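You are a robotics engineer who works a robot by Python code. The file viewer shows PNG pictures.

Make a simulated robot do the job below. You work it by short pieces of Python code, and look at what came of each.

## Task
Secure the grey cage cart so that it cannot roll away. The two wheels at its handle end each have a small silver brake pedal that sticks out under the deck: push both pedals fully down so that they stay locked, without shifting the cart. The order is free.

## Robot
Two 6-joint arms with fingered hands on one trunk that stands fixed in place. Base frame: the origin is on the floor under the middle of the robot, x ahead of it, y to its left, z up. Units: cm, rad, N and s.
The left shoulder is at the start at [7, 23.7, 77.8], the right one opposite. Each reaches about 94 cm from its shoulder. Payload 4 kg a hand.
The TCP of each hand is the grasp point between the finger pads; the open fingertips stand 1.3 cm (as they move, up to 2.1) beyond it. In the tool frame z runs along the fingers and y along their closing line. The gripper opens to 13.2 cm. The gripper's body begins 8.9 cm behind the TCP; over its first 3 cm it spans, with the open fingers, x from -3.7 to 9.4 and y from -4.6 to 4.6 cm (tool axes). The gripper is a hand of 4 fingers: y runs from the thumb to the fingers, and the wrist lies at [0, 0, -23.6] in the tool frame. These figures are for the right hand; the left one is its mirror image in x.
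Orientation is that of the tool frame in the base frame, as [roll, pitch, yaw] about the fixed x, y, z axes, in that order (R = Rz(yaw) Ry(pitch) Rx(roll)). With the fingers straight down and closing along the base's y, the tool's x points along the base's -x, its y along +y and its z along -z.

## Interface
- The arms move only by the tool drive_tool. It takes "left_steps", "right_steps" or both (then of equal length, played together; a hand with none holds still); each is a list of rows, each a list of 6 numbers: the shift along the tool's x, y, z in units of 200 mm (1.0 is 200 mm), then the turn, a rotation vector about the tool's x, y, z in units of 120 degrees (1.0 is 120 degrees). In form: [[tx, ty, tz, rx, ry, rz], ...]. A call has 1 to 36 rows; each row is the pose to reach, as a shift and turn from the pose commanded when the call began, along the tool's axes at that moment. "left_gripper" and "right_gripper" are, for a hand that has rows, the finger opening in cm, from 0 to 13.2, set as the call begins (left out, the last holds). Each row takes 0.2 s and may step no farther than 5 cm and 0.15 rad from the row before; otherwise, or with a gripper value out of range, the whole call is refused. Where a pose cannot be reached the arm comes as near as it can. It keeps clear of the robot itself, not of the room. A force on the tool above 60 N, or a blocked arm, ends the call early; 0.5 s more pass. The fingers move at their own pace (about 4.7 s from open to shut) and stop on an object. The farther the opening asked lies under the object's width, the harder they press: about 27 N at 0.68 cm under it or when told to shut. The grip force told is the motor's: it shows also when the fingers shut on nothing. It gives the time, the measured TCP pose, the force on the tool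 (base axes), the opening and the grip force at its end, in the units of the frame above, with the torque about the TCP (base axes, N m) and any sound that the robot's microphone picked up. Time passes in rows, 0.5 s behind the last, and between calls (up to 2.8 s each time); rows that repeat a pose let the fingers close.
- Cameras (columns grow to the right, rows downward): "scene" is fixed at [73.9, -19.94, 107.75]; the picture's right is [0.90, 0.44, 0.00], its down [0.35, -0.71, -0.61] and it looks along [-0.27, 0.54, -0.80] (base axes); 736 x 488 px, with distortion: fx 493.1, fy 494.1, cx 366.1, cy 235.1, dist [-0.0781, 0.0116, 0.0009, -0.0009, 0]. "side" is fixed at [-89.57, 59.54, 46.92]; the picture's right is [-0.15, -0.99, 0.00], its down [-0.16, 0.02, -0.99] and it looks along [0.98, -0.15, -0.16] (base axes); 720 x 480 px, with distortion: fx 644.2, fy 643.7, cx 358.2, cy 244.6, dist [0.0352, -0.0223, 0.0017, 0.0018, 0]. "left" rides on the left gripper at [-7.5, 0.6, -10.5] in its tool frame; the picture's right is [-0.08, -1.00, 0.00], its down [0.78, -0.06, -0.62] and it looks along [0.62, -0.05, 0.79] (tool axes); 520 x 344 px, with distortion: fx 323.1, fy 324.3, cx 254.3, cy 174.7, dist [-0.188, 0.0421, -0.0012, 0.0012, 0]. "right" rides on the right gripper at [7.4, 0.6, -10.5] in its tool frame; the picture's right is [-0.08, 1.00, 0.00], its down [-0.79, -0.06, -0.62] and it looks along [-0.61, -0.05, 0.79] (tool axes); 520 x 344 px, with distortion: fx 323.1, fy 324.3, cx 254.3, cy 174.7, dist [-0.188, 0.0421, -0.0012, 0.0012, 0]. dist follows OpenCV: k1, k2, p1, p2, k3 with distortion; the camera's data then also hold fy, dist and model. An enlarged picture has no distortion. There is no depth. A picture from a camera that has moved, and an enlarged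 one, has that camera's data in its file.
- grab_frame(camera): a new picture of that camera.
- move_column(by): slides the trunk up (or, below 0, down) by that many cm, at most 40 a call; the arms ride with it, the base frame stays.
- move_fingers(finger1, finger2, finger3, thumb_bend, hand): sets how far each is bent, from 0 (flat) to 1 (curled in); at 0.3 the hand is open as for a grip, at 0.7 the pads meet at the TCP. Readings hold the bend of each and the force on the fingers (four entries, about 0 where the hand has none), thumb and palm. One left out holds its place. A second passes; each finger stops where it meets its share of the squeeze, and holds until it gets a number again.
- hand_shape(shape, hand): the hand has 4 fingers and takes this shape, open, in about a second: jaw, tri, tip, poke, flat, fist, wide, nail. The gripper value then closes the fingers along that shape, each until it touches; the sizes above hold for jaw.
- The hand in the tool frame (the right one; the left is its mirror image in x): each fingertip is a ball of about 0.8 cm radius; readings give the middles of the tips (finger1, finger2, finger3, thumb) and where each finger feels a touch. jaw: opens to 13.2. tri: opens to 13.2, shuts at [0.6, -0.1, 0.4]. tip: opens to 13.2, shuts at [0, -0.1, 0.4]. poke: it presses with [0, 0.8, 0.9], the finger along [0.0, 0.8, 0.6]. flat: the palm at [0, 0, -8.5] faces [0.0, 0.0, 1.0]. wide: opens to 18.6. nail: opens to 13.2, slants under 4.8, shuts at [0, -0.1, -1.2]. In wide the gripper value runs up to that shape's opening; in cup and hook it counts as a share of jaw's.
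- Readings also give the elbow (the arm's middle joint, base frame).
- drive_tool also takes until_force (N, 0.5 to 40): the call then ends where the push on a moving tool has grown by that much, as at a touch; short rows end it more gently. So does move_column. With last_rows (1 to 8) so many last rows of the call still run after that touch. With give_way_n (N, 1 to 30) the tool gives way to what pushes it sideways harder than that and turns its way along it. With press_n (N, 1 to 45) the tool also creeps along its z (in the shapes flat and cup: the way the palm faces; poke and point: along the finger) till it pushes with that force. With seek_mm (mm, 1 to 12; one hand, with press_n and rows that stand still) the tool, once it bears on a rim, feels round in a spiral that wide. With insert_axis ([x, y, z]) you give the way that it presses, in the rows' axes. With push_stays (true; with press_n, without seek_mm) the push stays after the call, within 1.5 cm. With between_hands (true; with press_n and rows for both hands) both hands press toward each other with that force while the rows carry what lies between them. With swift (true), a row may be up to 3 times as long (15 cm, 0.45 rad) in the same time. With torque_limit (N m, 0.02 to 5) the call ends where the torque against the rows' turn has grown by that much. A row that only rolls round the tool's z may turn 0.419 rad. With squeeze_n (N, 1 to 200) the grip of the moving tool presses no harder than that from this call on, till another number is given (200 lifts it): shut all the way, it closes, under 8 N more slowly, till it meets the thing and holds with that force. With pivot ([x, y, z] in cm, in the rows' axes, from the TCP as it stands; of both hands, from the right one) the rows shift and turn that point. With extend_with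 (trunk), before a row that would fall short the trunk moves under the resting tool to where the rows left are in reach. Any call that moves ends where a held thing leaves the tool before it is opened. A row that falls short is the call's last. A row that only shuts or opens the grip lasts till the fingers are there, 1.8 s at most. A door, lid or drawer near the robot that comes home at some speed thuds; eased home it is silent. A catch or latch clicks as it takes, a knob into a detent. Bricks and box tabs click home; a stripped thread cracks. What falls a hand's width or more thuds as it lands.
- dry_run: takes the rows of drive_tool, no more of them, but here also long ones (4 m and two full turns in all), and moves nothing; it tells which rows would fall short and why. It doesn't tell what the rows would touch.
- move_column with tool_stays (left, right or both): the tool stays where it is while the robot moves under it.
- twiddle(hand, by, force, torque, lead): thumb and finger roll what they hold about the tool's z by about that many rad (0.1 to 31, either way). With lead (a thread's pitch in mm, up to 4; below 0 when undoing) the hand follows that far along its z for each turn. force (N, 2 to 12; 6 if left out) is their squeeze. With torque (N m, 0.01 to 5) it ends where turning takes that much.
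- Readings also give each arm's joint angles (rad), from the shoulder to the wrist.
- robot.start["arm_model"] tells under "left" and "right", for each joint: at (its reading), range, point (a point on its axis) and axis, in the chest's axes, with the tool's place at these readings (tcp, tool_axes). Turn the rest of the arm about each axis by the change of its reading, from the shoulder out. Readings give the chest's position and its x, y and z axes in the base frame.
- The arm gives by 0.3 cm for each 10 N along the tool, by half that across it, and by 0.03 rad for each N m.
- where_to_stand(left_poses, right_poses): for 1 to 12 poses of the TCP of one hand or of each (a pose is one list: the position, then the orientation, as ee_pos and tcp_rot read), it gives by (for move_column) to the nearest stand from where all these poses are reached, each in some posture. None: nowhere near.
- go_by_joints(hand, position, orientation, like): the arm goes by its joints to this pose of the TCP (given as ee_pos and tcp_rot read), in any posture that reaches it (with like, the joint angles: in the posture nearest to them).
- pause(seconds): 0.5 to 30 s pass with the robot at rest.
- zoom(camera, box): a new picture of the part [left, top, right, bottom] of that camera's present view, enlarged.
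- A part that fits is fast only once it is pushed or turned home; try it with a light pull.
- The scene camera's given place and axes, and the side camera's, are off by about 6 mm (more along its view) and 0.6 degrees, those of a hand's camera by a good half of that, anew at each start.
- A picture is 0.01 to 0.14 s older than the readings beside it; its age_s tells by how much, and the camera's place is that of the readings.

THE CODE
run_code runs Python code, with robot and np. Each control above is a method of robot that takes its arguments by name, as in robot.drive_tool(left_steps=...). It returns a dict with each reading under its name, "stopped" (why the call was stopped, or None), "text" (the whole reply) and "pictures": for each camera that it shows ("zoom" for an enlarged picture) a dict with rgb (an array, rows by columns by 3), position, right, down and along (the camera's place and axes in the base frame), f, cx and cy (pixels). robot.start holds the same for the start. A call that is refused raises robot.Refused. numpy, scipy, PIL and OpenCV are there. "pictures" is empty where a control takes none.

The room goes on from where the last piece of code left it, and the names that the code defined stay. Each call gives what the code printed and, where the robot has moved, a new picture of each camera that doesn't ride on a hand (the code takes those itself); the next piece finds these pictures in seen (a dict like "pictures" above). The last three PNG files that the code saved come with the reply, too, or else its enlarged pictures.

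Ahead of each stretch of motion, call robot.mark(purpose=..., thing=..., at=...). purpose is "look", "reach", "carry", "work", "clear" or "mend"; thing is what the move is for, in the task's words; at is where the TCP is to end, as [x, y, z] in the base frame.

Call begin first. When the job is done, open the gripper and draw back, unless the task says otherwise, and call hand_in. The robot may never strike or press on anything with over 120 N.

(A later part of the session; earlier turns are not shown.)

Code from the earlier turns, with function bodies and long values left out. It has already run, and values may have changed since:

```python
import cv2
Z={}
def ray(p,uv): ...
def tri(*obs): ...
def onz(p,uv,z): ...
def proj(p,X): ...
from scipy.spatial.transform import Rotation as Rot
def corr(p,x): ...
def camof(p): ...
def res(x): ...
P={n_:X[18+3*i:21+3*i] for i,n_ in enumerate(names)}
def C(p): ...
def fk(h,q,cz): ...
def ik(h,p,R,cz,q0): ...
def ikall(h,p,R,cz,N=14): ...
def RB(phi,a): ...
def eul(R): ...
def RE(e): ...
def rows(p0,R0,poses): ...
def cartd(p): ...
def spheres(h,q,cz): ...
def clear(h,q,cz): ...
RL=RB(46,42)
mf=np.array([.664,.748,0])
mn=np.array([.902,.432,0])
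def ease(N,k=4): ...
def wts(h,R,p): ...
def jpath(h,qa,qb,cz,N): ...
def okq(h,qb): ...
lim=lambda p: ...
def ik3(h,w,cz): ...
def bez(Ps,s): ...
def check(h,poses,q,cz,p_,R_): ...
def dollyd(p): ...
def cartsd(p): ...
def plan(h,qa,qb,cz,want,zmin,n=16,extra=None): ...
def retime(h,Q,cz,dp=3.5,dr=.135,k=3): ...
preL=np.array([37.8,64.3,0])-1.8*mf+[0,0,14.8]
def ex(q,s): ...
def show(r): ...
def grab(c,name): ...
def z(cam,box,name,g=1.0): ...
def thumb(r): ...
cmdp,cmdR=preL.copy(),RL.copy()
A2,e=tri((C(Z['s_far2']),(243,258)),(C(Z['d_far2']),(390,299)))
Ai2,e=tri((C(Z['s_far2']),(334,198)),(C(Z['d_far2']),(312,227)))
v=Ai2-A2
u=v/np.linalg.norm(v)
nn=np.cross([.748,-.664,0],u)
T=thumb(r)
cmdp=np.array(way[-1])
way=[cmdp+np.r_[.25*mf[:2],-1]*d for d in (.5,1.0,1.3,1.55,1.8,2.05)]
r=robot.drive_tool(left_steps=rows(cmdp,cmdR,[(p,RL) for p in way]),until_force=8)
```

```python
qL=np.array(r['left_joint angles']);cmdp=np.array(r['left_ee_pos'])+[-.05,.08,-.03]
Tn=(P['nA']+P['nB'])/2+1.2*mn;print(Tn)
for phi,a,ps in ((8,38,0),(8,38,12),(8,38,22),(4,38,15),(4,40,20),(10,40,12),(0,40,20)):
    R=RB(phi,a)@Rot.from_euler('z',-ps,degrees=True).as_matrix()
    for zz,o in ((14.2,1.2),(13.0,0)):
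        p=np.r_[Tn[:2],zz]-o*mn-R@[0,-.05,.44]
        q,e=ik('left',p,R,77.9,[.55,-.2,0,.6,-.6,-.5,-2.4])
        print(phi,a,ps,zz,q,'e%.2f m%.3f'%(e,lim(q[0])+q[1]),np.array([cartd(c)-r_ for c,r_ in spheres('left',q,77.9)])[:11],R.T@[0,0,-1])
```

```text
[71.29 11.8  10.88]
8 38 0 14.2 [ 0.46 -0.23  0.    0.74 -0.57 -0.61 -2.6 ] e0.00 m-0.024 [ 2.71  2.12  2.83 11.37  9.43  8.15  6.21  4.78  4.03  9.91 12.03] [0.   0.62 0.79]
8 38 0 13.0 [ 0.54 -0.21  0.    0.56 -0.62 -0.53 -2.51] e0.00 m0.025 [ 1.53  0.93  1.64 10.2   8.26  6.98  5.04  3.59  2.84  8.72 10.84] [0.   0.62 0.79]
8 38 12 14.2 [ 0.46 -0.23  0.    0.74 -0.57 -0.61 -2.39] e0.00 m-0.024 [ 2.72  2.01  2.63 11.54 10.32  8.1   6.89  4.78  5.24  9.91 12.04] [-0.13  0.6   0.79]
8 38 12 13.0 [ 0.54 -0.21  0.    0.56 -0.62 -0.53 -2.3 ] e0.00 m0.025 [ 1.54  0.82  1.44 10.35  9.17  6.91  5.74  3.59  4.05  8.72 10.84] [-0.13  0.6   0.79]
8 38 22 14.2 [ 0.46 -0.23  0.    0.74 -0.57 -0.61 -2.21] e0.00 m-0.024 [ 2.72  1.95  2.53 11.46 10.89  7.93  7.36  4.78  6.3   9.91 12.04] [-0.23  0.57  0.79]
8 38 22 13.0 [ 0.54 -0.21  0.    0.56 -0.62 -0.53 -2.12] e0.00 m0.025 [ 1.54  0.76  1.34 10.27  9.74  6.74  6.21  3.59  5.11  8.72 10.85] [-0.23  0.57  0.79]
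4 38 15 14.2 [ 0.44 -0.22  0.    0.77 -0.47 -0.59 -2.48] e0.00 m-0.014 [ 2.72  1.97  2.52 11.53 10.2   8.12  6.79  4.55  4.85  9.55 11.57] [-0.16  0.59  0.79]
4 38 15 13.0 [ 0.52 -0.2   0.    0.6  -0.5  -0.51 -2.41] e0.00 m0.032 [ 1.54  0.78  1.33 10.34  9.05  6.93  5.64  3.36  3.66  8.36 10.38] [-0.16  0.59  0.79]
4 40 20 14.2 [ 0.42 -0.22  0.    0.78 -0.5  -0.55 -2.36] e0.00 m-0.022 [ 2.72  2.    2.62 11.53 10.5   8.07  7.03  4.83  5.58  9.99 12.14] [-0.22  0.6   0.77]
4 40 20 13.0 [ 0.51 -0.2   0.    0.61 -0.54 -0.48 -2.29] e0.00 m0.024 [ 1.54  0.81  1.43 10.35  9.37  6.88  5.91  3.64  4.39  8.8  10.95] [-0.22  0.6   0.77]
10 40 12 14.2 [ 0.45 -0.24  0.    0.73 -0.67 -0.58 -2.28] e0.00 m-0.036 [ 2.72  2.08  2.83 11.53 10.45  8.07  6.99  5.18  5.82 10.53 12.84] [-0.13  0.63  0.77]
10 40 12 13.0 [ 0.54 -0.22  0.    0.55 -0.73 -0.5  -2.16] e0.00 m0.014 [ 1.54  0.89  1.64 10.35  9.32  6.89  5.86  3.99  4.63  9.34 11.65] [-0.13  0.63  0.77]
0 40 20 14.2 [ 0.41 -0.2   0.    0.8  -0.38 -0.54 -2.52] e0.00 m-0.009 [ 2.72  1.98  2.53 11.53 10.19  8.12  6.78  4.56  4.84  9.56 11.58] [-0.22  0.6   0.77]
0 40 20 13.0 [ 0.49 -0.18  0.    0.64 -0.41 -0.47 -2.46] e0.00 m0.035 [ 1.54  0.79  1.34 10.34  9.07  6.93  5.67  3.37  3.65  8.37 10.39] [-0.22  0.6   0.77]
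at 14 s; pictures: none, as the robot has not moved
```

```python
from scipy.spatial.transform import Slerp
RN=RB(0,36)@Rot.from_euler('z',-18,degrees=True).as_matrix()
off=RN@[0,-.05,.44]
preN=np.r_[Tn[:2],13.4]-1.0*mn-off
onN=np.r_[Tn[:2],12.7]-off
print(preN,onN)
a1=cmdp+np.r_[-1.2*mf[:2],1.0]
ctrl=[cmdp,cmdp+[-7,-7.5,5.5],np.array([50,30,14.5]),preN+[-8,5,.8],preN]
sg=np.linspace(0,1,400);pp=np.array([bez(ctrl,s) for s in sg]);L=np.r_[0,np.cumsum(np.linalg.norm(np.diff(pp,axis=0),axis=1))];print(L[-1])
sl=Slerp([0,1],Rot.from_matrix([RL,RN]))
fr=ease(21,4)
sm=lambda t:(lambda u:u*u*(3-2*u))(np.clip(t,0,1))
path2=[(bez(ctrl,np.interp(f*L[-1],L,sg)),sl(sm((f-.03)/.94)).as_matrix()) for f in fr]
q=qL
for p,R in path2+[(onN,RN)]:
    qn,e=ik('left',p,R,77.9,q);print(p,qn,'e%.2f dq%.2f m%.3f'%(e,np.abs(qn-q).max(),lim(qn[0])+qn[1]),'clr %.1f #%d'%clear('left',qn,77.9));q=qn
rw=rows(cmdp,RL,path2)
print(robot.dry_run(left_steps=rows(cmdp,RL,path2+[(onN,RN)]))['text'])
```

```text
[70.09 11.35 13.73] [71.   11.78 13.03]
65.44882313019441
[37.45 63.5   9.03] [-0.29  0.58  0.    1.17 -0.2  -0.46 -1.88] e0.00 dq0.04 m0.630 clr 2.0 #2
[36.81 62.    9.8 ] [-0.34  0.58  0.    1.26 -0.22 -0.51 -1.85] e0.00 dq0.09 m0.629 clr 2.7 #1
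[36.59 59.45 10.73] [-0.39  0.56  0.    1.36 -0.24 -0.57 -1.83] e0.00 dq0.10 m0.613 clr 4.0 #1
[37.17 55.98 11.63] [-0.41  0.52  0.    1.46 -0.26 -0.64 -1.86] e0.00 dq0.10 m0.573 clr 5.3 #1
[38.28 52.59 12.27] [-0.41  0.47  0.    1.53 -0.27 -0.69 -1.91] e0.00 dq0.07 m0.521 clr 6.2 #1
[39.71 49.28 12.76] [-0.39  0.41  0.    1.57 -0.27 -0.73 -1.99] e0.00 dq0.07 m0.464 clr 6.8 #1
[41.34 46.05 13.14] [-0.36  0.35  0.    1.6  -0.27 -0.75 -2.07] e0.00 dq0.09 m0.404 clr 7.2 #1
[43.11 42.89 13.44] [-0.33  0.29  0.    1.61 -0.26 -0.76 -2.17] e0.00 dq0.09 m0.344 clr 7.4 #1
[45.01 39.8  13.68] [-0.29  0.23  0.    1.61 -0.24 -0.77 -2.26] e0.00 dq0.09 m0.284 clr 7.4 #1
[47.   36.76 13.87] [-0.25  0.18  0.    1.6  -0.23 -0.78 -2.35] e0.00 dq0.09 m0.227 clr 7.4 #1
[49.07 33.78 14.01] [-0.21  0.12  0.    1.58 -0.21 -0.79 -2.44] e0.00 dq0.09 m0.172 clr 7.2 #1
[51.22 30.85 14.12] [-0.15  0.07  0.    1.55 -0.19 -0.79 -2.52] e0.00 dq0.08 m0.120 clr 7.0 #1
[53.44 27.97 14.2 ] [-0.1   0.02  0.    1.5  -0.18 -0.79 -2.59] e0.00 dq0.07 m0.072 clr 6.7 #1
[55.73 25.15 14.24] [-0.04 -0.02  0.    1.45 -0.18 -0.78 -2.65] e0.00 dq0.06 m0.027 clr 6.3 #1
[58.1  22.38 14.25] [ 0.03 -0.06  0.    1.37 -0.18 -0.78 -2.69] e0.00 dq0.07 m-0.005 clr 5.8 #1
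[60.55 19.7  14.23] [ 0.1  -0.1   0.    1.28 -0.19 -0.76 -2.72] e0.00 dq0.09 m-0.017 clr 5.2 #1
[63.09 17.1  14.16] [ 0.18 -0.14  0.    1.17 -0.21 -0.73 -2.72] e0.00 dq0.11 m-0.021 clr 4.4 #1
[65.76 14.63 14.05] [ 0.28 -0.16  0.    1.03 -0.25 -0.69 -2.69] e0.00 dq0.14 m-0.016 clr 3.5 #1
[67.86 12.91 13.92] [ 0.37 -0.18  0.    0.9  -0.29 -0.65 -2.64] e0.00 dq0.14 m-0.005 clr 2.7 #1
[69.34 11.85 13.8 ] [ 0.44 -0.19  0.    0.78 -0.33 -0.61 -2.59] e0.00 dq0.12 m0.010 clr 2.0 #1
[70.09 11.35 13.73] [ 0.48 -0.19  0.    0.71 -0.35 -0.59 -2.56] e0.00 dq0.07 m0.020 clr 1.7 #1
[71.   11.78 13.03] [ 0.54 -0.18  0.    0.58 -0.37 -0.52 -2.52] e0.00 dq0.13 m0.055 clr 0.7 #1
left hand would fall short: row 19, 20, 21, 22 (row 19: the arm would meet the robot's body; short by 2.9 cm and 0.0 rad; another posture of the arm reaches the last pose; with extend_with the robot looks for a place from which the rows are in reach)
left fingertips at the last pose, as now bent (base frame): [[67.5, 13.7, 14.7], [68.1, 11.5, 15.1], [68.7, 9.3, 15.6], [71.1, 11.8, 12.8]]
at 14 s; pictures: scene, side
```

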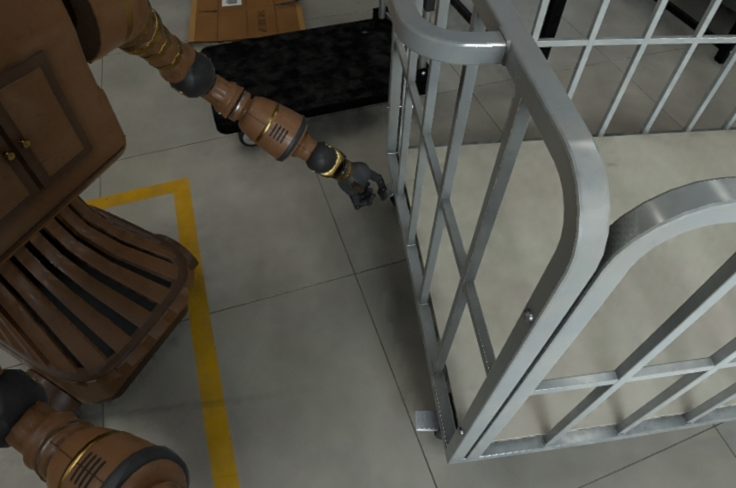

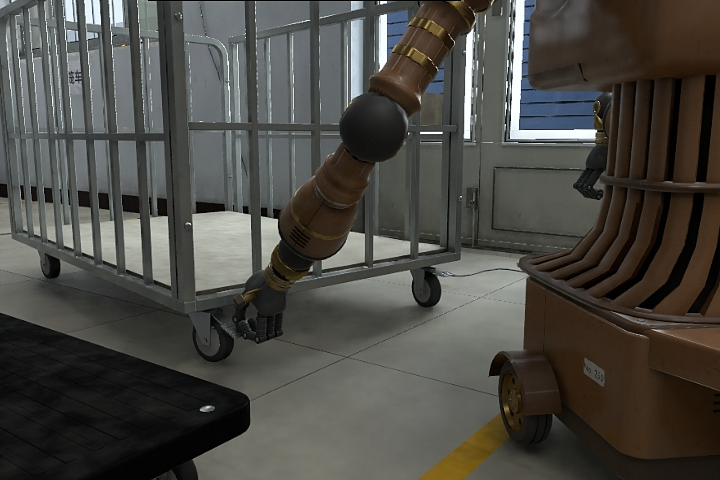

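```python
def build(phi,a,ps,verbose=False):
    RN=RB(phi,a)@Rot.from_euler('z',-ps,degrees=True).as_matrix()
    off=RN@[0,-.05,.44]
    preN=np.r_[Tn[:2],13.4]-1.0*mn-off
    onN=np.r_[Tn[:2],12.7]-off
    ctrl=[cmdp,cmdp+[-7,-7.5,5.5],np.array([51,31,13.5]),preN+[-7.5,6,.3],preN]
    pp=np.array([bez(ctrl,s) for s in sg]);L=np.r_[0,np.cumsum(np.linalg.norm(np.diff(pp,axis=0),axis=1))]
    sl=Slerp([0,1],Rot.from_matrix([RL,RN]))
    path=[(bez(ctrl,np.interp(f*L[-1],L,sg)),sl(sm((f-.03)/.85)).as_matrix()) for f in fr]
    q=qL;ms=[]
    for p,R in path+[(onN,RN)]:
        qn,e=ik('left',p,R,77.9,q);ms.append(lim(qn[0])+qn[1])
        if verbose:print(p,qn,'e%.2f dq%.2f m%.3f'%(e,np.abs(qn-q).max(),ms[-1]),'clr %.1f #%d'%clear('left',qn,77.9))
        q=qn
    print(phi,a,ps,q,np.round(ms[-8:],3)*100,np.array([cartd(c)-r_ for c,r_ in spheres('left',q,77.9)]),RN.T@[0,0,-1])
    print(robot.dry_run(left_steps=rows(cmdp,RL,path+[(onN,RN)]))['text'].split('\n')[0])
    return RN,preN,onN,path
for v in ((0,36,18),(-5,36,24),(-5,34,22),(-9,36,28)):build(*v)
```

```text
0 36 18 [ 0.54 -0.18  0.    0.58 -0.37 -0.52 -2.52] [ 3.4  1.6  0.3 -0.2  0.3  1.2  2.   5.5] [ 1.59  0.69  1.06 10.31  8.93  6.93  5.58  2.82  3.04  7.52  9.28 27.86 21.4  16.01 11.7 ] [-0.18  0.56  0.81]
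every row is in reach
-5 36 24 [ 0.53 -0.16  0.    0.6  -0.22 -0.52 -2.61] [5.9 4.1 2.6 1.8 2.1 2.9 3.6 7. ] [ 1.59  0.62  0.86 10.29  8.93  6.92  5.59  2.46  2.76  6.98  8.57 27.7  21.07 15.54 11.12] [-0.24  0.54  0.81]
every row is in reach
-5 34 22 [ 0.56 -0.16  0.    0.58 -0.22 -0.56 -2.65] [6.3 4.5 3.1 2.4 2.8 3.7 4.4 7.8] [ 1.59  0.58  0.75 10.25  8.77  6.92  5.46  2.19  2.35  6.56  8.03 27.1  20.48 14.97 10.56] [-0.21  0.52  0.83]
every row is in reach
-9 36 28 [ 0.53 -0.15  0.    0.61 -0.11 -0.52 -2.7 ] [7.9 6.1 4.5 3.6 3.8 4.5 5.1 8.4] [ 1.59  0.56  0.71 10.25  8.87  6.9   5.55  2.15  2.44  6.49  7.94 27.43 20.69 15.07 10.58] [-0.28  0.52  0.81]
every row is in reach
at 14 s; pictures: scene, side
```

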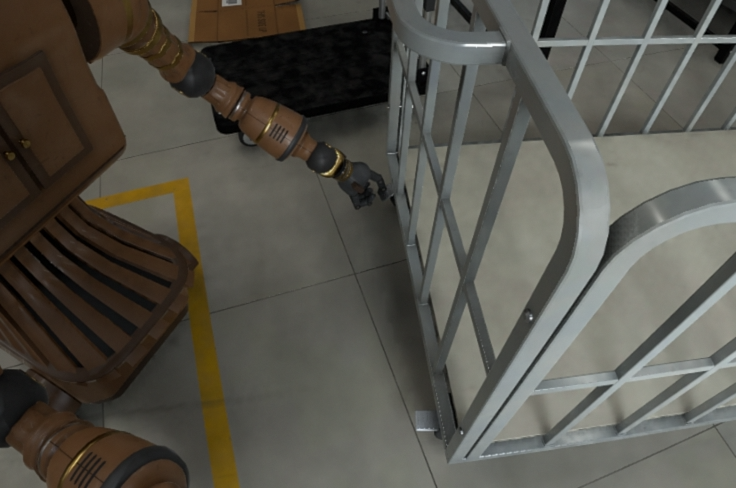

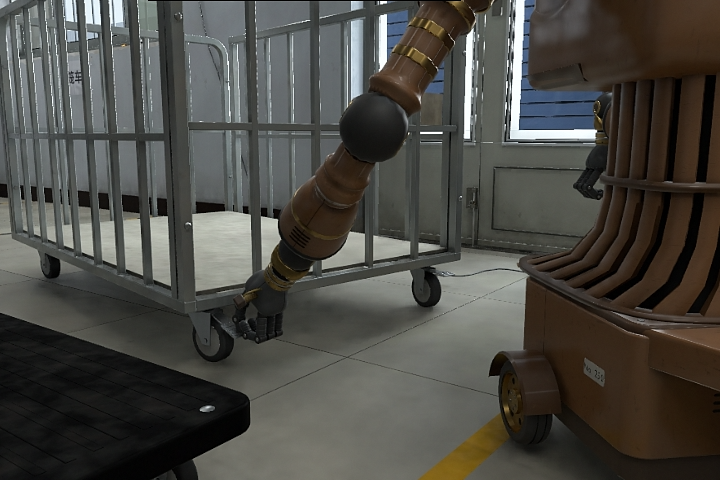

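```python
RN,preN,onN,path2=build(-4.5,37,23)
rw=rows(cmdp,RL,path2)
assert robot.dry_run(left_steps=rw)['text'].startswith('every row')
robot.mark(purpose='reach',thing='right brake pedal of the cage cart',at=[float(v) for v in preN])
r=robot.drive_tool(left_steps=rw);show(r)
z('scene',[390,385,480,455],'s_n1',.7)
z('side',[395,250,485,315],'d_n1',.7)
grab('left','l4')
T=thumb(r);print(T,preN)
for k in('s_n1','d_n1','l4'):print(k,proj(C(Z[k]),[T,P['nA'],P['nB'],P['nBi']])*(2 if k=='l4' else 1))
```

```text
-4.5 37 23 [ 0.52 -0.16  0.    0.61 -0.24 -0.5  -2.61] [5.4 3.6 2.1 1.3 1.6 2.4 3.1 6.4] [ 1.59  0.66  0.96 10.3   8.91  6.93  5.57  2.63  2.84  7.24  8.91 28.01 21.39 15.87 11.45] [-0.24  0.55  0.8 ]
every row is in reach
stopped: None
t: 19.0
left_ee_pos: [69.98, 11.41, 13.73]
left_tcp_rot: [-2.535, -0.241, -1.324]
left_contact_force: [0.3, 0.1, 0.2]
left_moment: [0.01, 0.02, 0.0]
left_opening: 0.01
left_finger_force: 0.0
left_shape: poke
left_bend: [0.81, 0.8, 0.81, 0.34]
left_finger forces: [0.0, 0.0, 0.0, 0.0, 0.0, 0.1]
left_fingertips: [[-2.28, 1.11, -3.34], [0.09, 1.05, -3.26], [2.31, 1.05, -3.3], [-0.03, -0.05, 0.44]]
left_joint angles: [0.449, -0.178, 0.0, 0.759, -0.232, -0.572, -2.641]
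left_elbow: [25.14, 17.35, 47.54]
left joints allow a turn about the tool's z of: [0.349, -5.585]
trunk travel left (down, up): [-26.1, 67.9]
chest position: [-0.03, -0.02, 77.87]
[70.28 11.43 13.4 ] [70.09 11.37 13.72]
s_n1 [[248.7  208.07]
 [233.97 173.78]
 [239.94 306.94]
 [392.13 308.71]]
d_n1 [[427.14 112.65]
 [390.   188.31]
 [469.8  176.91]
 [388.01 154.87]]
l4 [[514.2  306.37]
 [446.42 168.73]
 [449.92 287.87]
 [592.52 225.81]]
at 19 s; pictures: scene, side, s_n1.png, d_n1.png, l4.png
```

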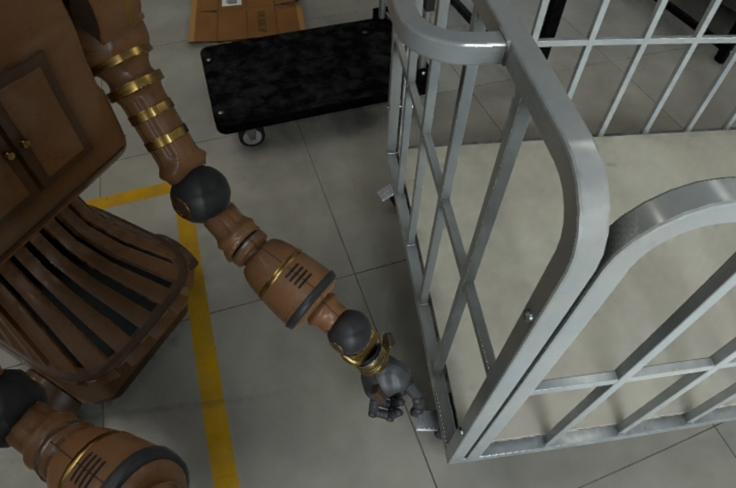

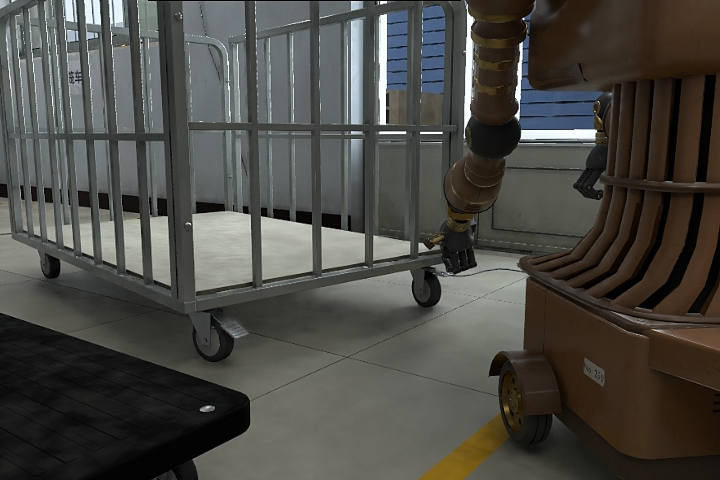

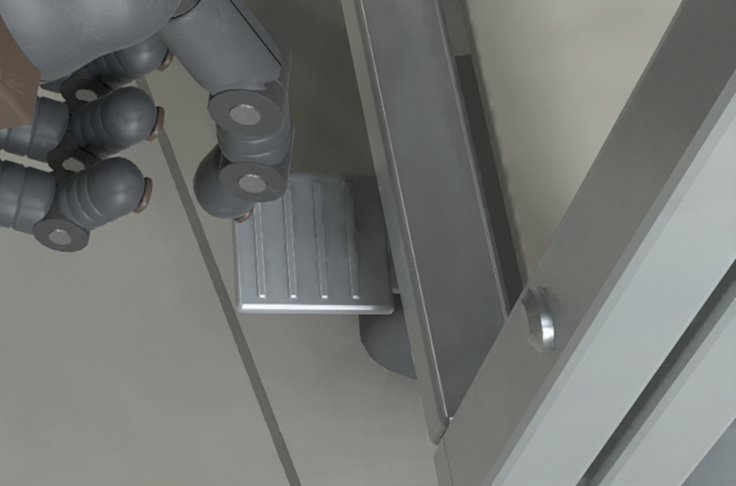

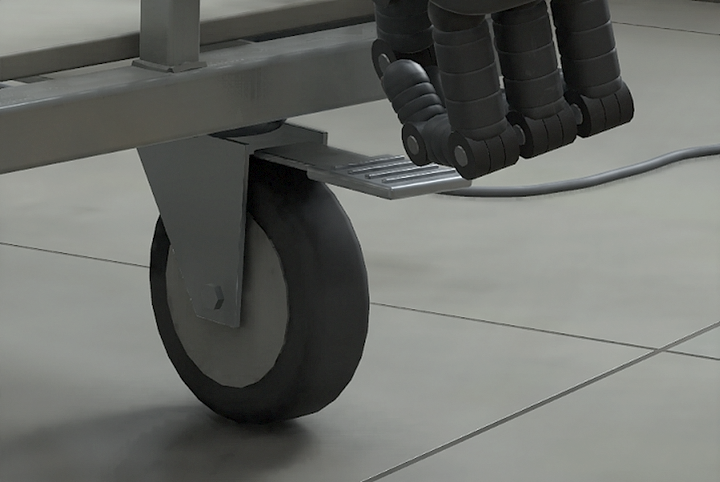

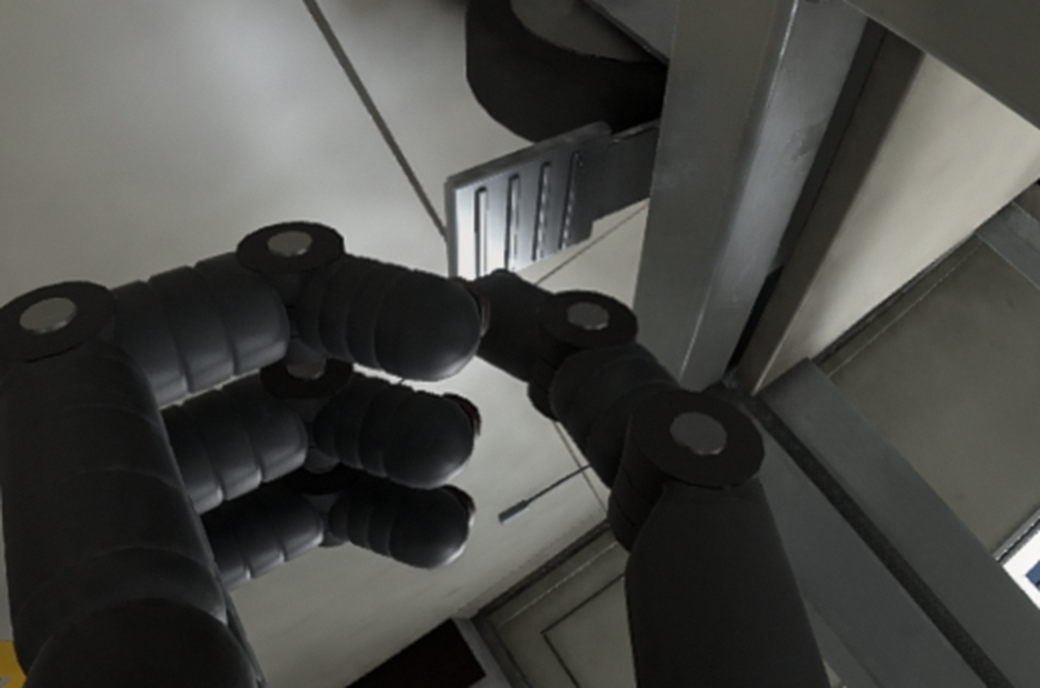

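```python
tgt=onN+np.array([.54,-.21,0])
way=[preN+(tgt-preN)*s for s in (.45,.85,1)]
rw=rows(preN,RN,[(p,RN) for p in way])
t=robot.dry_run(left_steps=rw)['text'];print(t);assert t.startswith('every row')
robot.mark(purpose='work',thing='right brake pedal of the cage cart',at=[float(tgt[0]),float(tgt[1]),8.35])
r=robot.drive_tool(left_steps=rw,until_force=5);show(r)
T=thumb(r);print(T)
if r['stopped'] is None and np.linalg.norm(np.array(r['left_ee_pos'])-tgt)<.35:
    r=robot.move_column(by=float(8.0-T[2]),until_force=30);show(r)
z('scene',[390,385,480,455],'s_n2',.7)
z('side',[395,250,485,315],'d_n2',.7)
grab('left','l5');print(thumb(r))
```

```text
every row is in reach
left fingertips at the last pose, as now bent (base frame): [[68.1, 13.6, 14.6], [68.6, 11.5, 15.1], [69.2, 9.3, 15.7], [71.7, 11.6, 12.8]]
stopped: None
t: 20.2
left_ee_pos: [71.41, 11.53, 13.11]
left_tcp_rot: [-2.532, -0.239, -1.324]
left_contact_force: [0.1, -0.6, -0.3]
left_moment: [0.0, 0.03, 0.01]
left_opening: 0.01
left_finger_force: 0.0
left_shape: poke
left_bend: [0.81, 0.8, 0.81, 0.34]
left_finger forces: [0.0, 0.0, 0.1, 0.0, 0.1, 0.1]
left_fingertips: [[-2.28, 1.11, -3.34], [0.09, 1.05, -3.26], [2.31, 1.05, -3.3], [-0.03, -0.05, 0.44]]
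left_joint angles: [0.543, -0.166, 0.0, 0.585, -0.243, -0.492, -2.604]
left_elbow: [28.12, 17.76, 49.13]
left joints allow a turn about the tool's z of: [0.349, -5.585]
trunk travel left (down, up): [-26.1, 67.9]
chest position: [-0.03, -0.01, 77.87]
[71.71 11.55 12.78]
stopped: None
t: 23.8
left_ee_pos: [71.55, 11.53, 8.66]
left_tcp_rot: [-2.531, -0.238, -1.322]
left_contact_force: [-1.5, -0.6, 5.0]
left_moment: [0.05, 0.0, 0.02]
left_opening: 0.01
left_finger_force: 0.1
left_shape: poke
left_bend: [0.81, 0.8, 0.81, 0.34]
left_finger forces: [0.0, 0.1, 0.1, 0.0, 5.2, 0.0]
left_fingertips: [[-2.28, 1.11, -3.34], [0.09, 1.05, -3.26], [2.31, 1.05, -3.3], [-0.04, -0.03, 0.3]]
left_touch: [-, -, -, [-0.61, 0.26, 1.38]]
left_joint angles: [0.541, -0.168, 0.0, 0.59, -0.25, -0.497, -2.601]
left_elbow: [27.9, 17.83, 44.46]
trunk travel left (down, up): [-21.3, 72.7]
chest position: [-0.07, -0.02, 73.14]
heard: click
[71.74 11.56  8.43]
at 24 s; pictures: scene, side, s_n2.png, d_n2.png, l5.png
```

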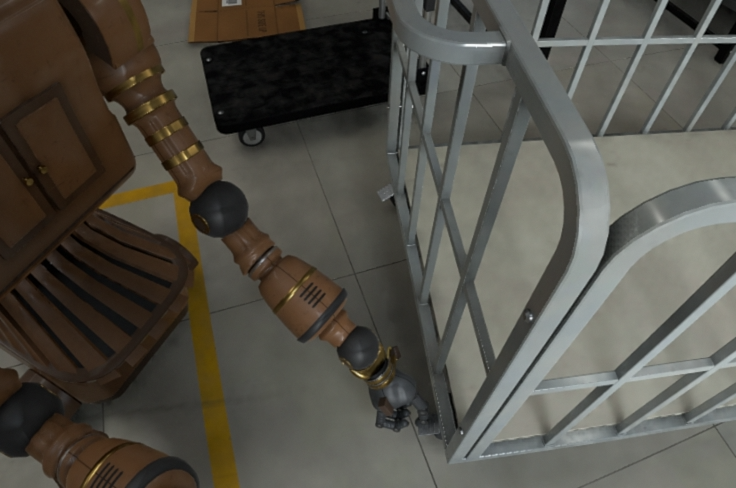

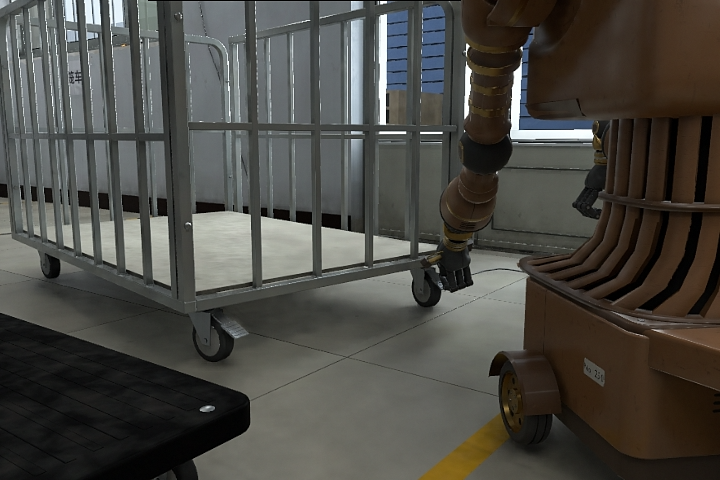

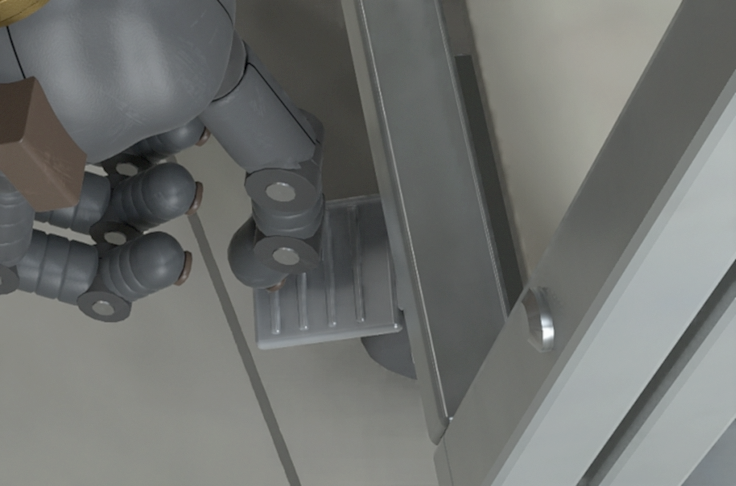

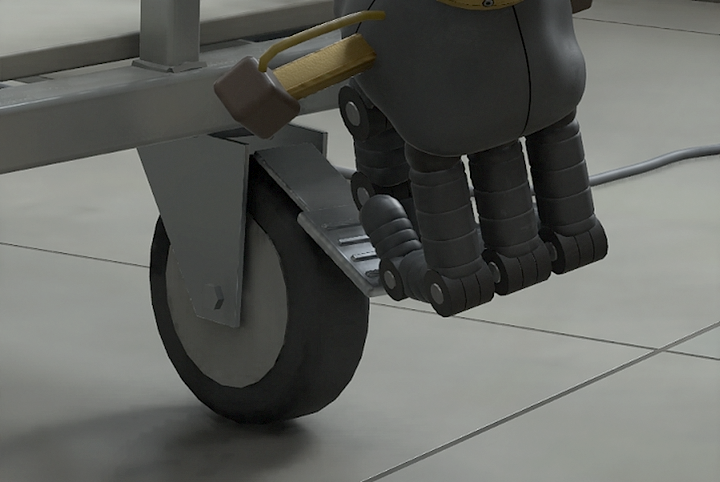

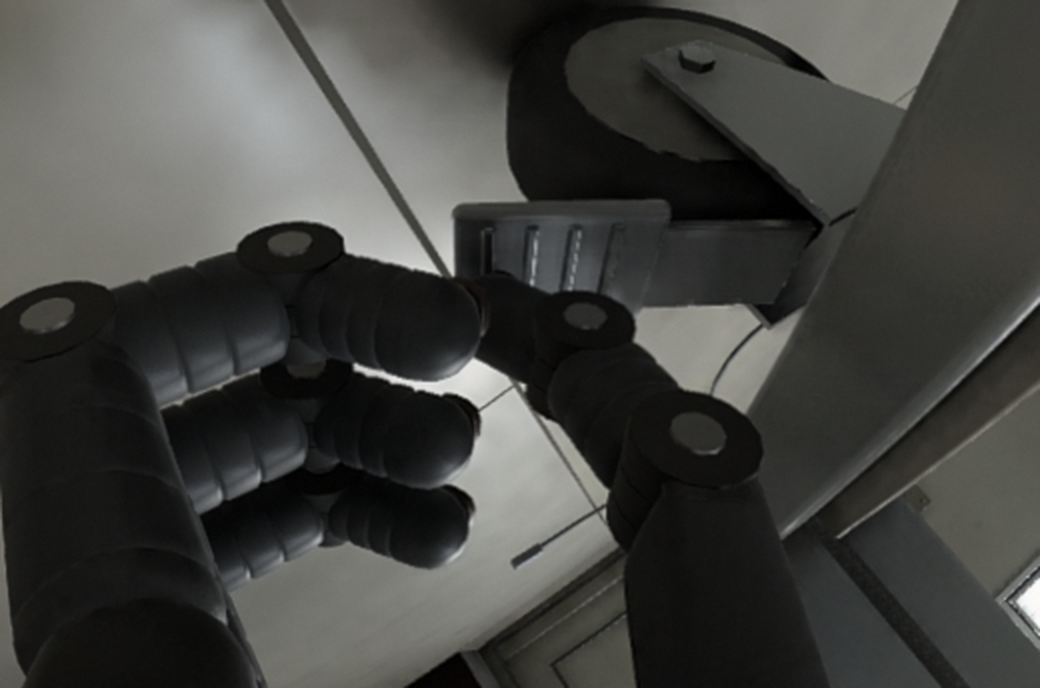

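```python
cz=r['chest position'][2]
c0=tgt+[0,0,-4.75];qL=np.array(r['left_joint angles'])
end=np.array([46,29,21.])
ctrl=[c0,c0+[-6,1.2,3.2],np.array([55,22,13.]),end]
pp=np.array([bez(ctrl,s) for s in sg]);L=np.r_[0,np.cumsum(np.linalg.norm(np.diff(pp,axis=0),axis=1))]
path3=[(bez(ctrl,np.interp(f*L[-1],L,sg)),RN) for f in ease(12,3)]
q=qL;ok=True
for p,R in path3:
    qn,e=ik('left',p,R,cz,q);m=lim(qn[0])+qn[1];print(p,qn,'e%.2f m%.3f'%(e,m),'clr %.1f #%d'%clear('left',qn,cz));q=qn;ok&=m>0
rw=rows(c0,RN,path3)
t=robot.dry_run(left_steps=rw)['text'];print(t)
if ok and t.startswith('every row'):
    robot.mark(purpose='clear',thing='right brake pedal of the cage cart',at=[float(v) for v in end])
    r=robot.drive_tool(left_steps=rw);show(r)
    if r['stopped'] is None:
        robot.hand_shape(shape='jaw',hand='left')
        r=robot.hand_shape(shape='jaw',hand='right');print(r['text'])
    z('side',[395,250,485,315],'d_n3',.7)
    z('side',[180,285,280,370],'d_far4',.7)
    z('scene',[390,385,480,455],'s_n3',.7)
```

```text
[70.55 11.85  8.76] [ 0.48 -0.17  0.    0.69 -0.23 -0.54 -2.63] e0.00 m0.048 clr 1.3 #2
[68.61 12.61  9.6 ] [ 0.38 -0.17  0.    0.89 -0.19 -0.63 -2.69] e0.00 m0.013 clr 2.5 #2
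[65.79 14.12 10.66] [ 0.26 -0.16  0.    1.1  -0.15 -0.72 -2.75] e0.00 m-0.017 clr 3.8 #1
[63.08 15.86 11.64] [ 0.16 -0.14  0.    1.27 -0.1  -0.78 -2.79] e0.00 m-0.032 clr 5.1 #1
[60.44 17.72 12.62] [ 0.07 -0.11  0.    1.41 -0.06 -0.83 -2.82] e0.00 m-0.035 clr 6.3 #1
[57.87 19.64 13.67] [-0.01 -0.07  0.    1.53 -0.01 -0.88 -2.84] e0.00 m-0.022 clr 7.4 #1
[55.37 21.58 14.82] [-0.09 -0.03  0.    1.65  0.03 -0.92 -2.84] e0.00 m0.023 clr 8.4 #1
[52.92 23.51 16.1 ] [-0.16  0.03  0.    1.75  0.08 -0.95 -2.83] e0.00 m0.080 clr 9.4 #1
[50.54 25.41 17.54] [-0.22  0.1   0.    1.85  0.13 -0.98 -2.8 ] e0.00 m0.148 clr 10.4 #1
[48.23 27.25 19.17] [-0.29  0.18  0.    1.95  0.18 -1.   -2.75] e0.00 m0.231 clr 11.4 #1
[46.73 28.43 20.37] [-0.34  0.25  0.    2.01  0.21 -1.01 -2.71] e0.00 m0.296 clr 12.0 #1
[46. 29. 21.] [-0.36  0.28  0.    2.04  0.23 -1.02 -2.68] e0.00 m0.332 clr 12.3 #1
left hand would fall short: row 3 (row 3: the arm would meet the robot's body; short by 1.8 cm and 0.0 rad; another posture of the arm reaches the last pose; with extend_with the robot looks for a place from which the rows are in reach)
left fingertips at the last pose, as now bent (base frame): [[42.5, 31.0, 22.6], [43.1, 28.8, 23.2], [43.6, 26.6, 23.7], [46.1, 29.0, 20.9]]
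at 24 s; pictures: scene, side
```

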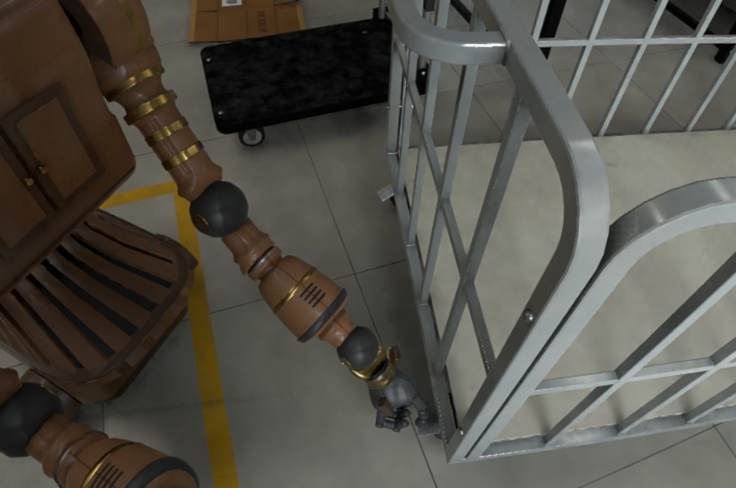

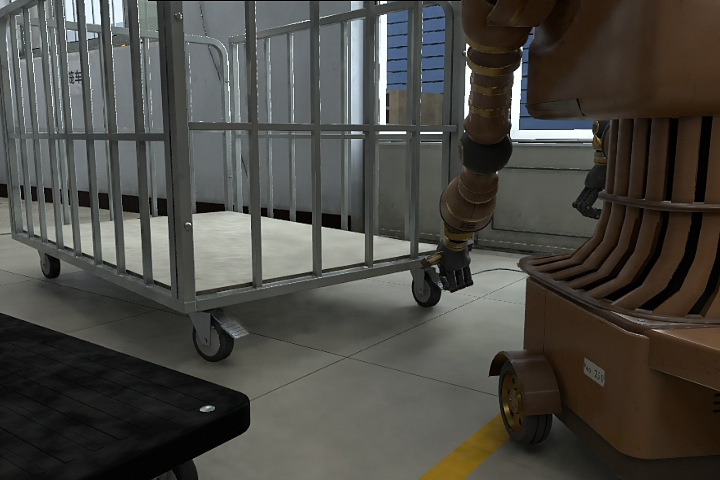

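```python
end=np.array([46,28,18.])
ctrl=[c0,c0+[-6,1.8,3.2],np.array([55,22,11.]),end]
Rend=RB(-10,15)@Rot.from_euler('z',-23,degrees=True).as_matrix()
sl=Slerp([0,1],Rot.from_matrix([RN,Rend]))
pp=np.array([bez(ctrl,s) for s in sg]);L=np.r_[0,np.cumsum(np.linalg.norm(np.diff(pp,axis=0),axis=1))]
path3=[(bez(ctrl,np.interp(f*L[-1],L,sg)),sl(min(f,1)).as_matrix()) for f in ease(12,3)]
q=qL;ok=True
for p,R in path3:
    qn,e=ik('left',p,R,cz,q);m=lim(qn[0])+qn[1];print(p,qn,'e%.2f m%.3f'%(e,m),'clr %.1f #%d'%clear('left',qn,cz));q=qn;ok&=(m>0 and e<.05 and clear('left',qn,cz)[0]>1)
print('open hand clearance',[cartd(end+Rend@np.array(c)) for c in ([0,-8.5,.4],[4,8.2,.5],[-4,8.2,.5])])
rw=rows(c0,RN,path3)
t=robot.dry_run(left_steps=rw)['text'];print(t)
if ok and t.startswith('every row'):
    robot.mark(purpose='clear',thing='right brake pedal of the cage cart',at=[float(v) for v in end])
    r=robot.drive_tool(left_steps=rw);show(r)
    if r['stopped'] is None:
        robot.hand_shape(shape='jaw',hand='left')
        r=robot.hand_shape(shape='jaw',hand='right');print(r['text'])
    z('side',[395,250,485,315],'d_n3',.7)
    z('side',[180,285,280,370],'d_far4',.7)
    z('scene',[390,385,480,455],'s_n3',.7)
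```

```text
[70.61 11.91  8.72] [ 0.5  -0.17  0.    0.68 -0.22 -0.55 -2.64] e0.00 m0.054 clr 1.2 #2
[68.76 12.72  9.43] [ 0.41 -0.16  0.    0.86 -0.18 -0.67 -2.7 ] e0.00 m0.028 clr 2.2 #2
[66.03 14.22 10.22] [ 0.31 -0.15  0.    1.05 -0.13 -0.79 -2.77] e0.00 m0.008 clr 3.5 #2
[63.36 15.88 10.87] [ 0.23 -0.13  0.    1.19 -0.09 -0.9  -2.81] e0.00 m0.002 clr 4.7 #2
[60.74 17.63 11.5 ] [ 0.16 -0.1   0.    1.32 -0.05 -0.99 -2.85] e0.00 m0.006 clr 5.8 #2
[58.17 19.43 12.18] [ 0.11 -0.07  0.    1.43 -0.02 -1.08 -2.87] e0.00 m0.018 clr 6.8 #2
[55.63 21.23 12.96] [ 0.05 -0.03  0.    1.53  0.02 -1.17 -2.89] e0.00 m0.038 clr 7.8 #2
[53.13 23.02 13.9 ] [ 0.    0.01  0.    1.62  0.07 -1.25 -2.89] e0.00 m0.066 clr 8.8 #2
[50.68 24.77 15.03] [-0.04  0.07  0.    1.71  0.11 -1.33 -2.89] e0.00 m0.116 clr 9.7 #2
[48.3  26.44 16.39] [-0.08  0.12  0.    1.79  0.16 -1.41 -2.88] e0.00 m0.174 clr 10.7 #2
[46.75 27.49 17.43] [-0.11  0.17  0.    1.85  0.2  -1.46 -2.86] e0.00 m0.217 clr 11.2 #7
[46. 28. 18.] [-0.12  0.19  0.    1.88  0.22 -1.49 -2.86] e0.00 m0.240 clr 11.5 #7
open hand clearance [np.float64(6.926545379230442), np.float64(23.624383885789193), np.float64(20.815853455055287)]
every row is in reach
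left fingertips at the last pose, as now bent (base frame): [[43.5, 30.1, 20.8], [44.0, 27.9, 21.1], [44.5, 25.7, 21.3], [46.0, 28.0, 17.9]]
stopped: None
t: 26.5
left_ee_pos: [45.7, 28.16, 18.19]
left_tcp_rot: [-2.897, -0.103, -1.358]
left_contact_force: [-0.2, -0.3, -0.8]
left_moment: [-0.04, 0.01, 0.02]
left_opening: 0.01
left_finger_force: 0.0
left_shape: poke
left_bend: [0.81, 0.8, 0.81, 0.34]
left_finger forces: [0.0, 0.0, 0.0, 0.0, 0.1, 0.1]
left_fingertips: [[-2.28, 1.11, -3.34], [0.09, 1.05, -3.26], [2.31, 1.05, -3.3], [-0.04, -0.03, 0.3]]
left_joint angles: [-0.131, 0.197, 0.0, 1.887, 0.23, -1.489, -2.852]
left_elbow: [5.7, 30.86, 37.92]
left joints allow a turn about the tool's z of: [0.0, -5.76]
trunk travel left (down, up): [-21.3, 72.7]
chest position: [-0.03, -0.01, 73.13]
t: 28.3
left_ee_pos: [45.75, 28.14, 18.17]
left_tcp_rot: [-2.899, -0.103, -1.358]
left_contact_force: [0.6, 1.0, -0.5]
left_moment: [-0.04, -0.01, 0.01]
left_opening: 13.16
left_finger_force: 0.1
left_shape: jaw
left_bend: [0.3, 0.3, 0.3, 0.3]
left_finger forces: [0.0, 0.0, 0.0, 0.0, 0.1, 0.0]
left_fingertips: [[-2.3, 7.36, 0.51], [0.02, 7.37, 0.48], [2.31, 7.37, 0.49], [0.02, -7.59, 0.41]]
left_joint angles: [-0.129, 0.195, 0.0, 1.885, 0.229, -1.489, -2.852]
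left_elbow: [5.59, 30.64, 37.91]
right_ee_pos: [57.84, -23.81, 25.03]
right_tcp_rot: [-3.141, -0.001, 3.14]
right_contact_force: [0.7, -0.8, -0.1]
right_moment: [0.0, -0.01, 0.04]
right_opening: 13.02
right_finger_force: 0.0
right_shape: jaw
right_bend: [0.32, 0.31, 0.32, 0.31]
right_finger forces: [0.0, 0.0, 0.1, 0.0, 0.0, 0.0]
right_fingertips: [[2.27, 7.14, 0.48], [0.07, 7.21, 0.5], [-2.31, 7.18, 0.52], [0.01, -7.21, 0.57]]
right_joint angles: [0.415, 0.0, 0.0, 1.456, 0.0, -1.869, -1.571]
right_elbow: [24.4, -23.66, 41.56]
trunk travel left (down, up): [-21.3, 72.7]
chest position: [-0.03, -0.01, 73.13]
chest axes: [[1.0, -0.0001, -0.0003], [0.0001, 1.0, 0.0], [0.0003, 0.0, 1.0]]
at 28 s; pictures: scene, side, d_n3.png, d_far4.png, s_n3.png
```

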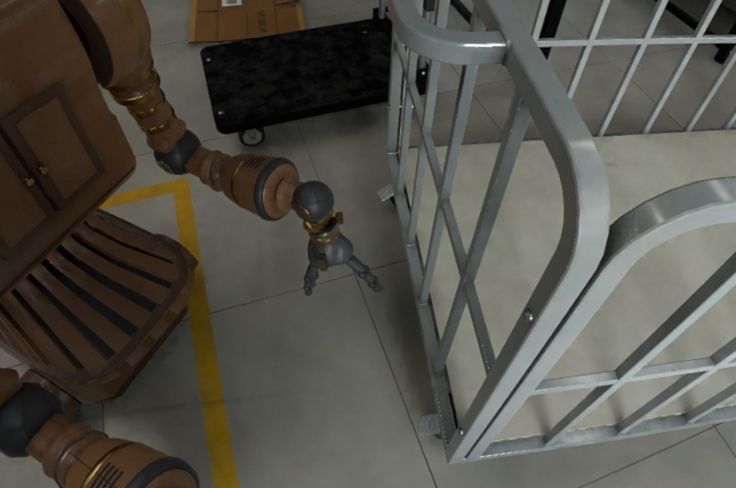

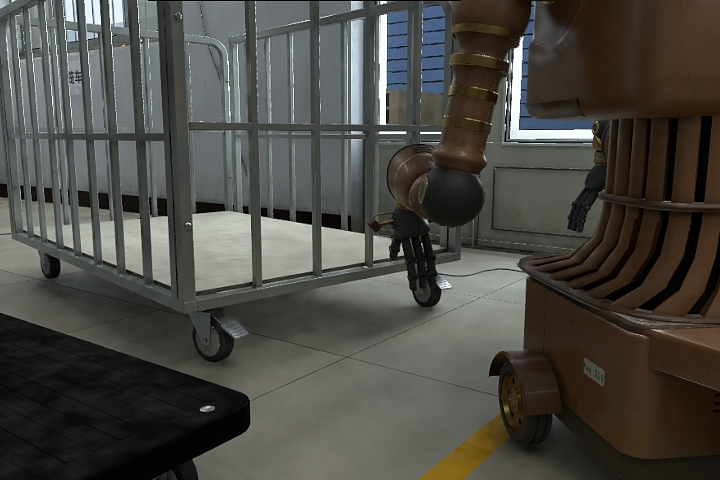

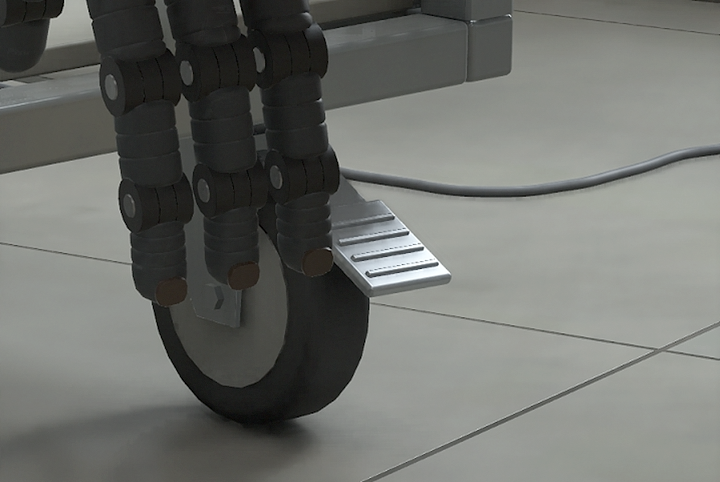

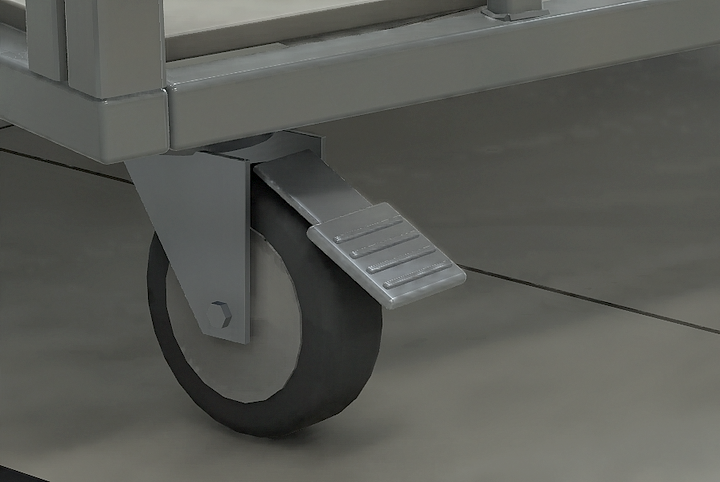

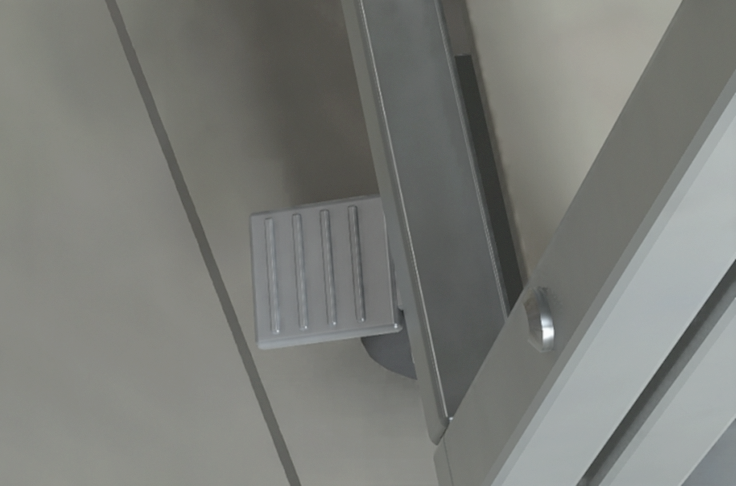

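```python
A3,e=tri((C(Z['s_n3']),(251,215)),(C(Z['d_n3']),(370,287)));print(A3,e,'drop',P['nA'][2]-A3[2])
g=lambda k,b:cv2.cvtColor(Z[k]['rgb'],cv2.COLOR_RGB2GRAY)[b[1]:b[3],b[0]:b[2]].astype(np.float32)
print('cart shift px (about 30 px/cm)',cv2.phaseCorrelate(g('s_near',(420,0,736,486)),g('s_n3',(420,0,736,486))),cv2.phaseCorrelate(g('d_far',(0,0,245,440)),g('d_far4',(0,0,245,440))))
```

```text
[70.17 13.37  7.17] [0.033728008063609566, 0.03372800806363122] drop 3.73550629951953
cart shift px (about 30 px/cm) ((-0.002791854969984797, -0.08649490094853718), 0.9755597867102289) ((-0.04065456507781562, 0.019750811747343278), 0.9385626287163629)
at 28 s; pictures: none, as the robot has not moved
```

Request:
hand_in()

```text
Handed in.
```

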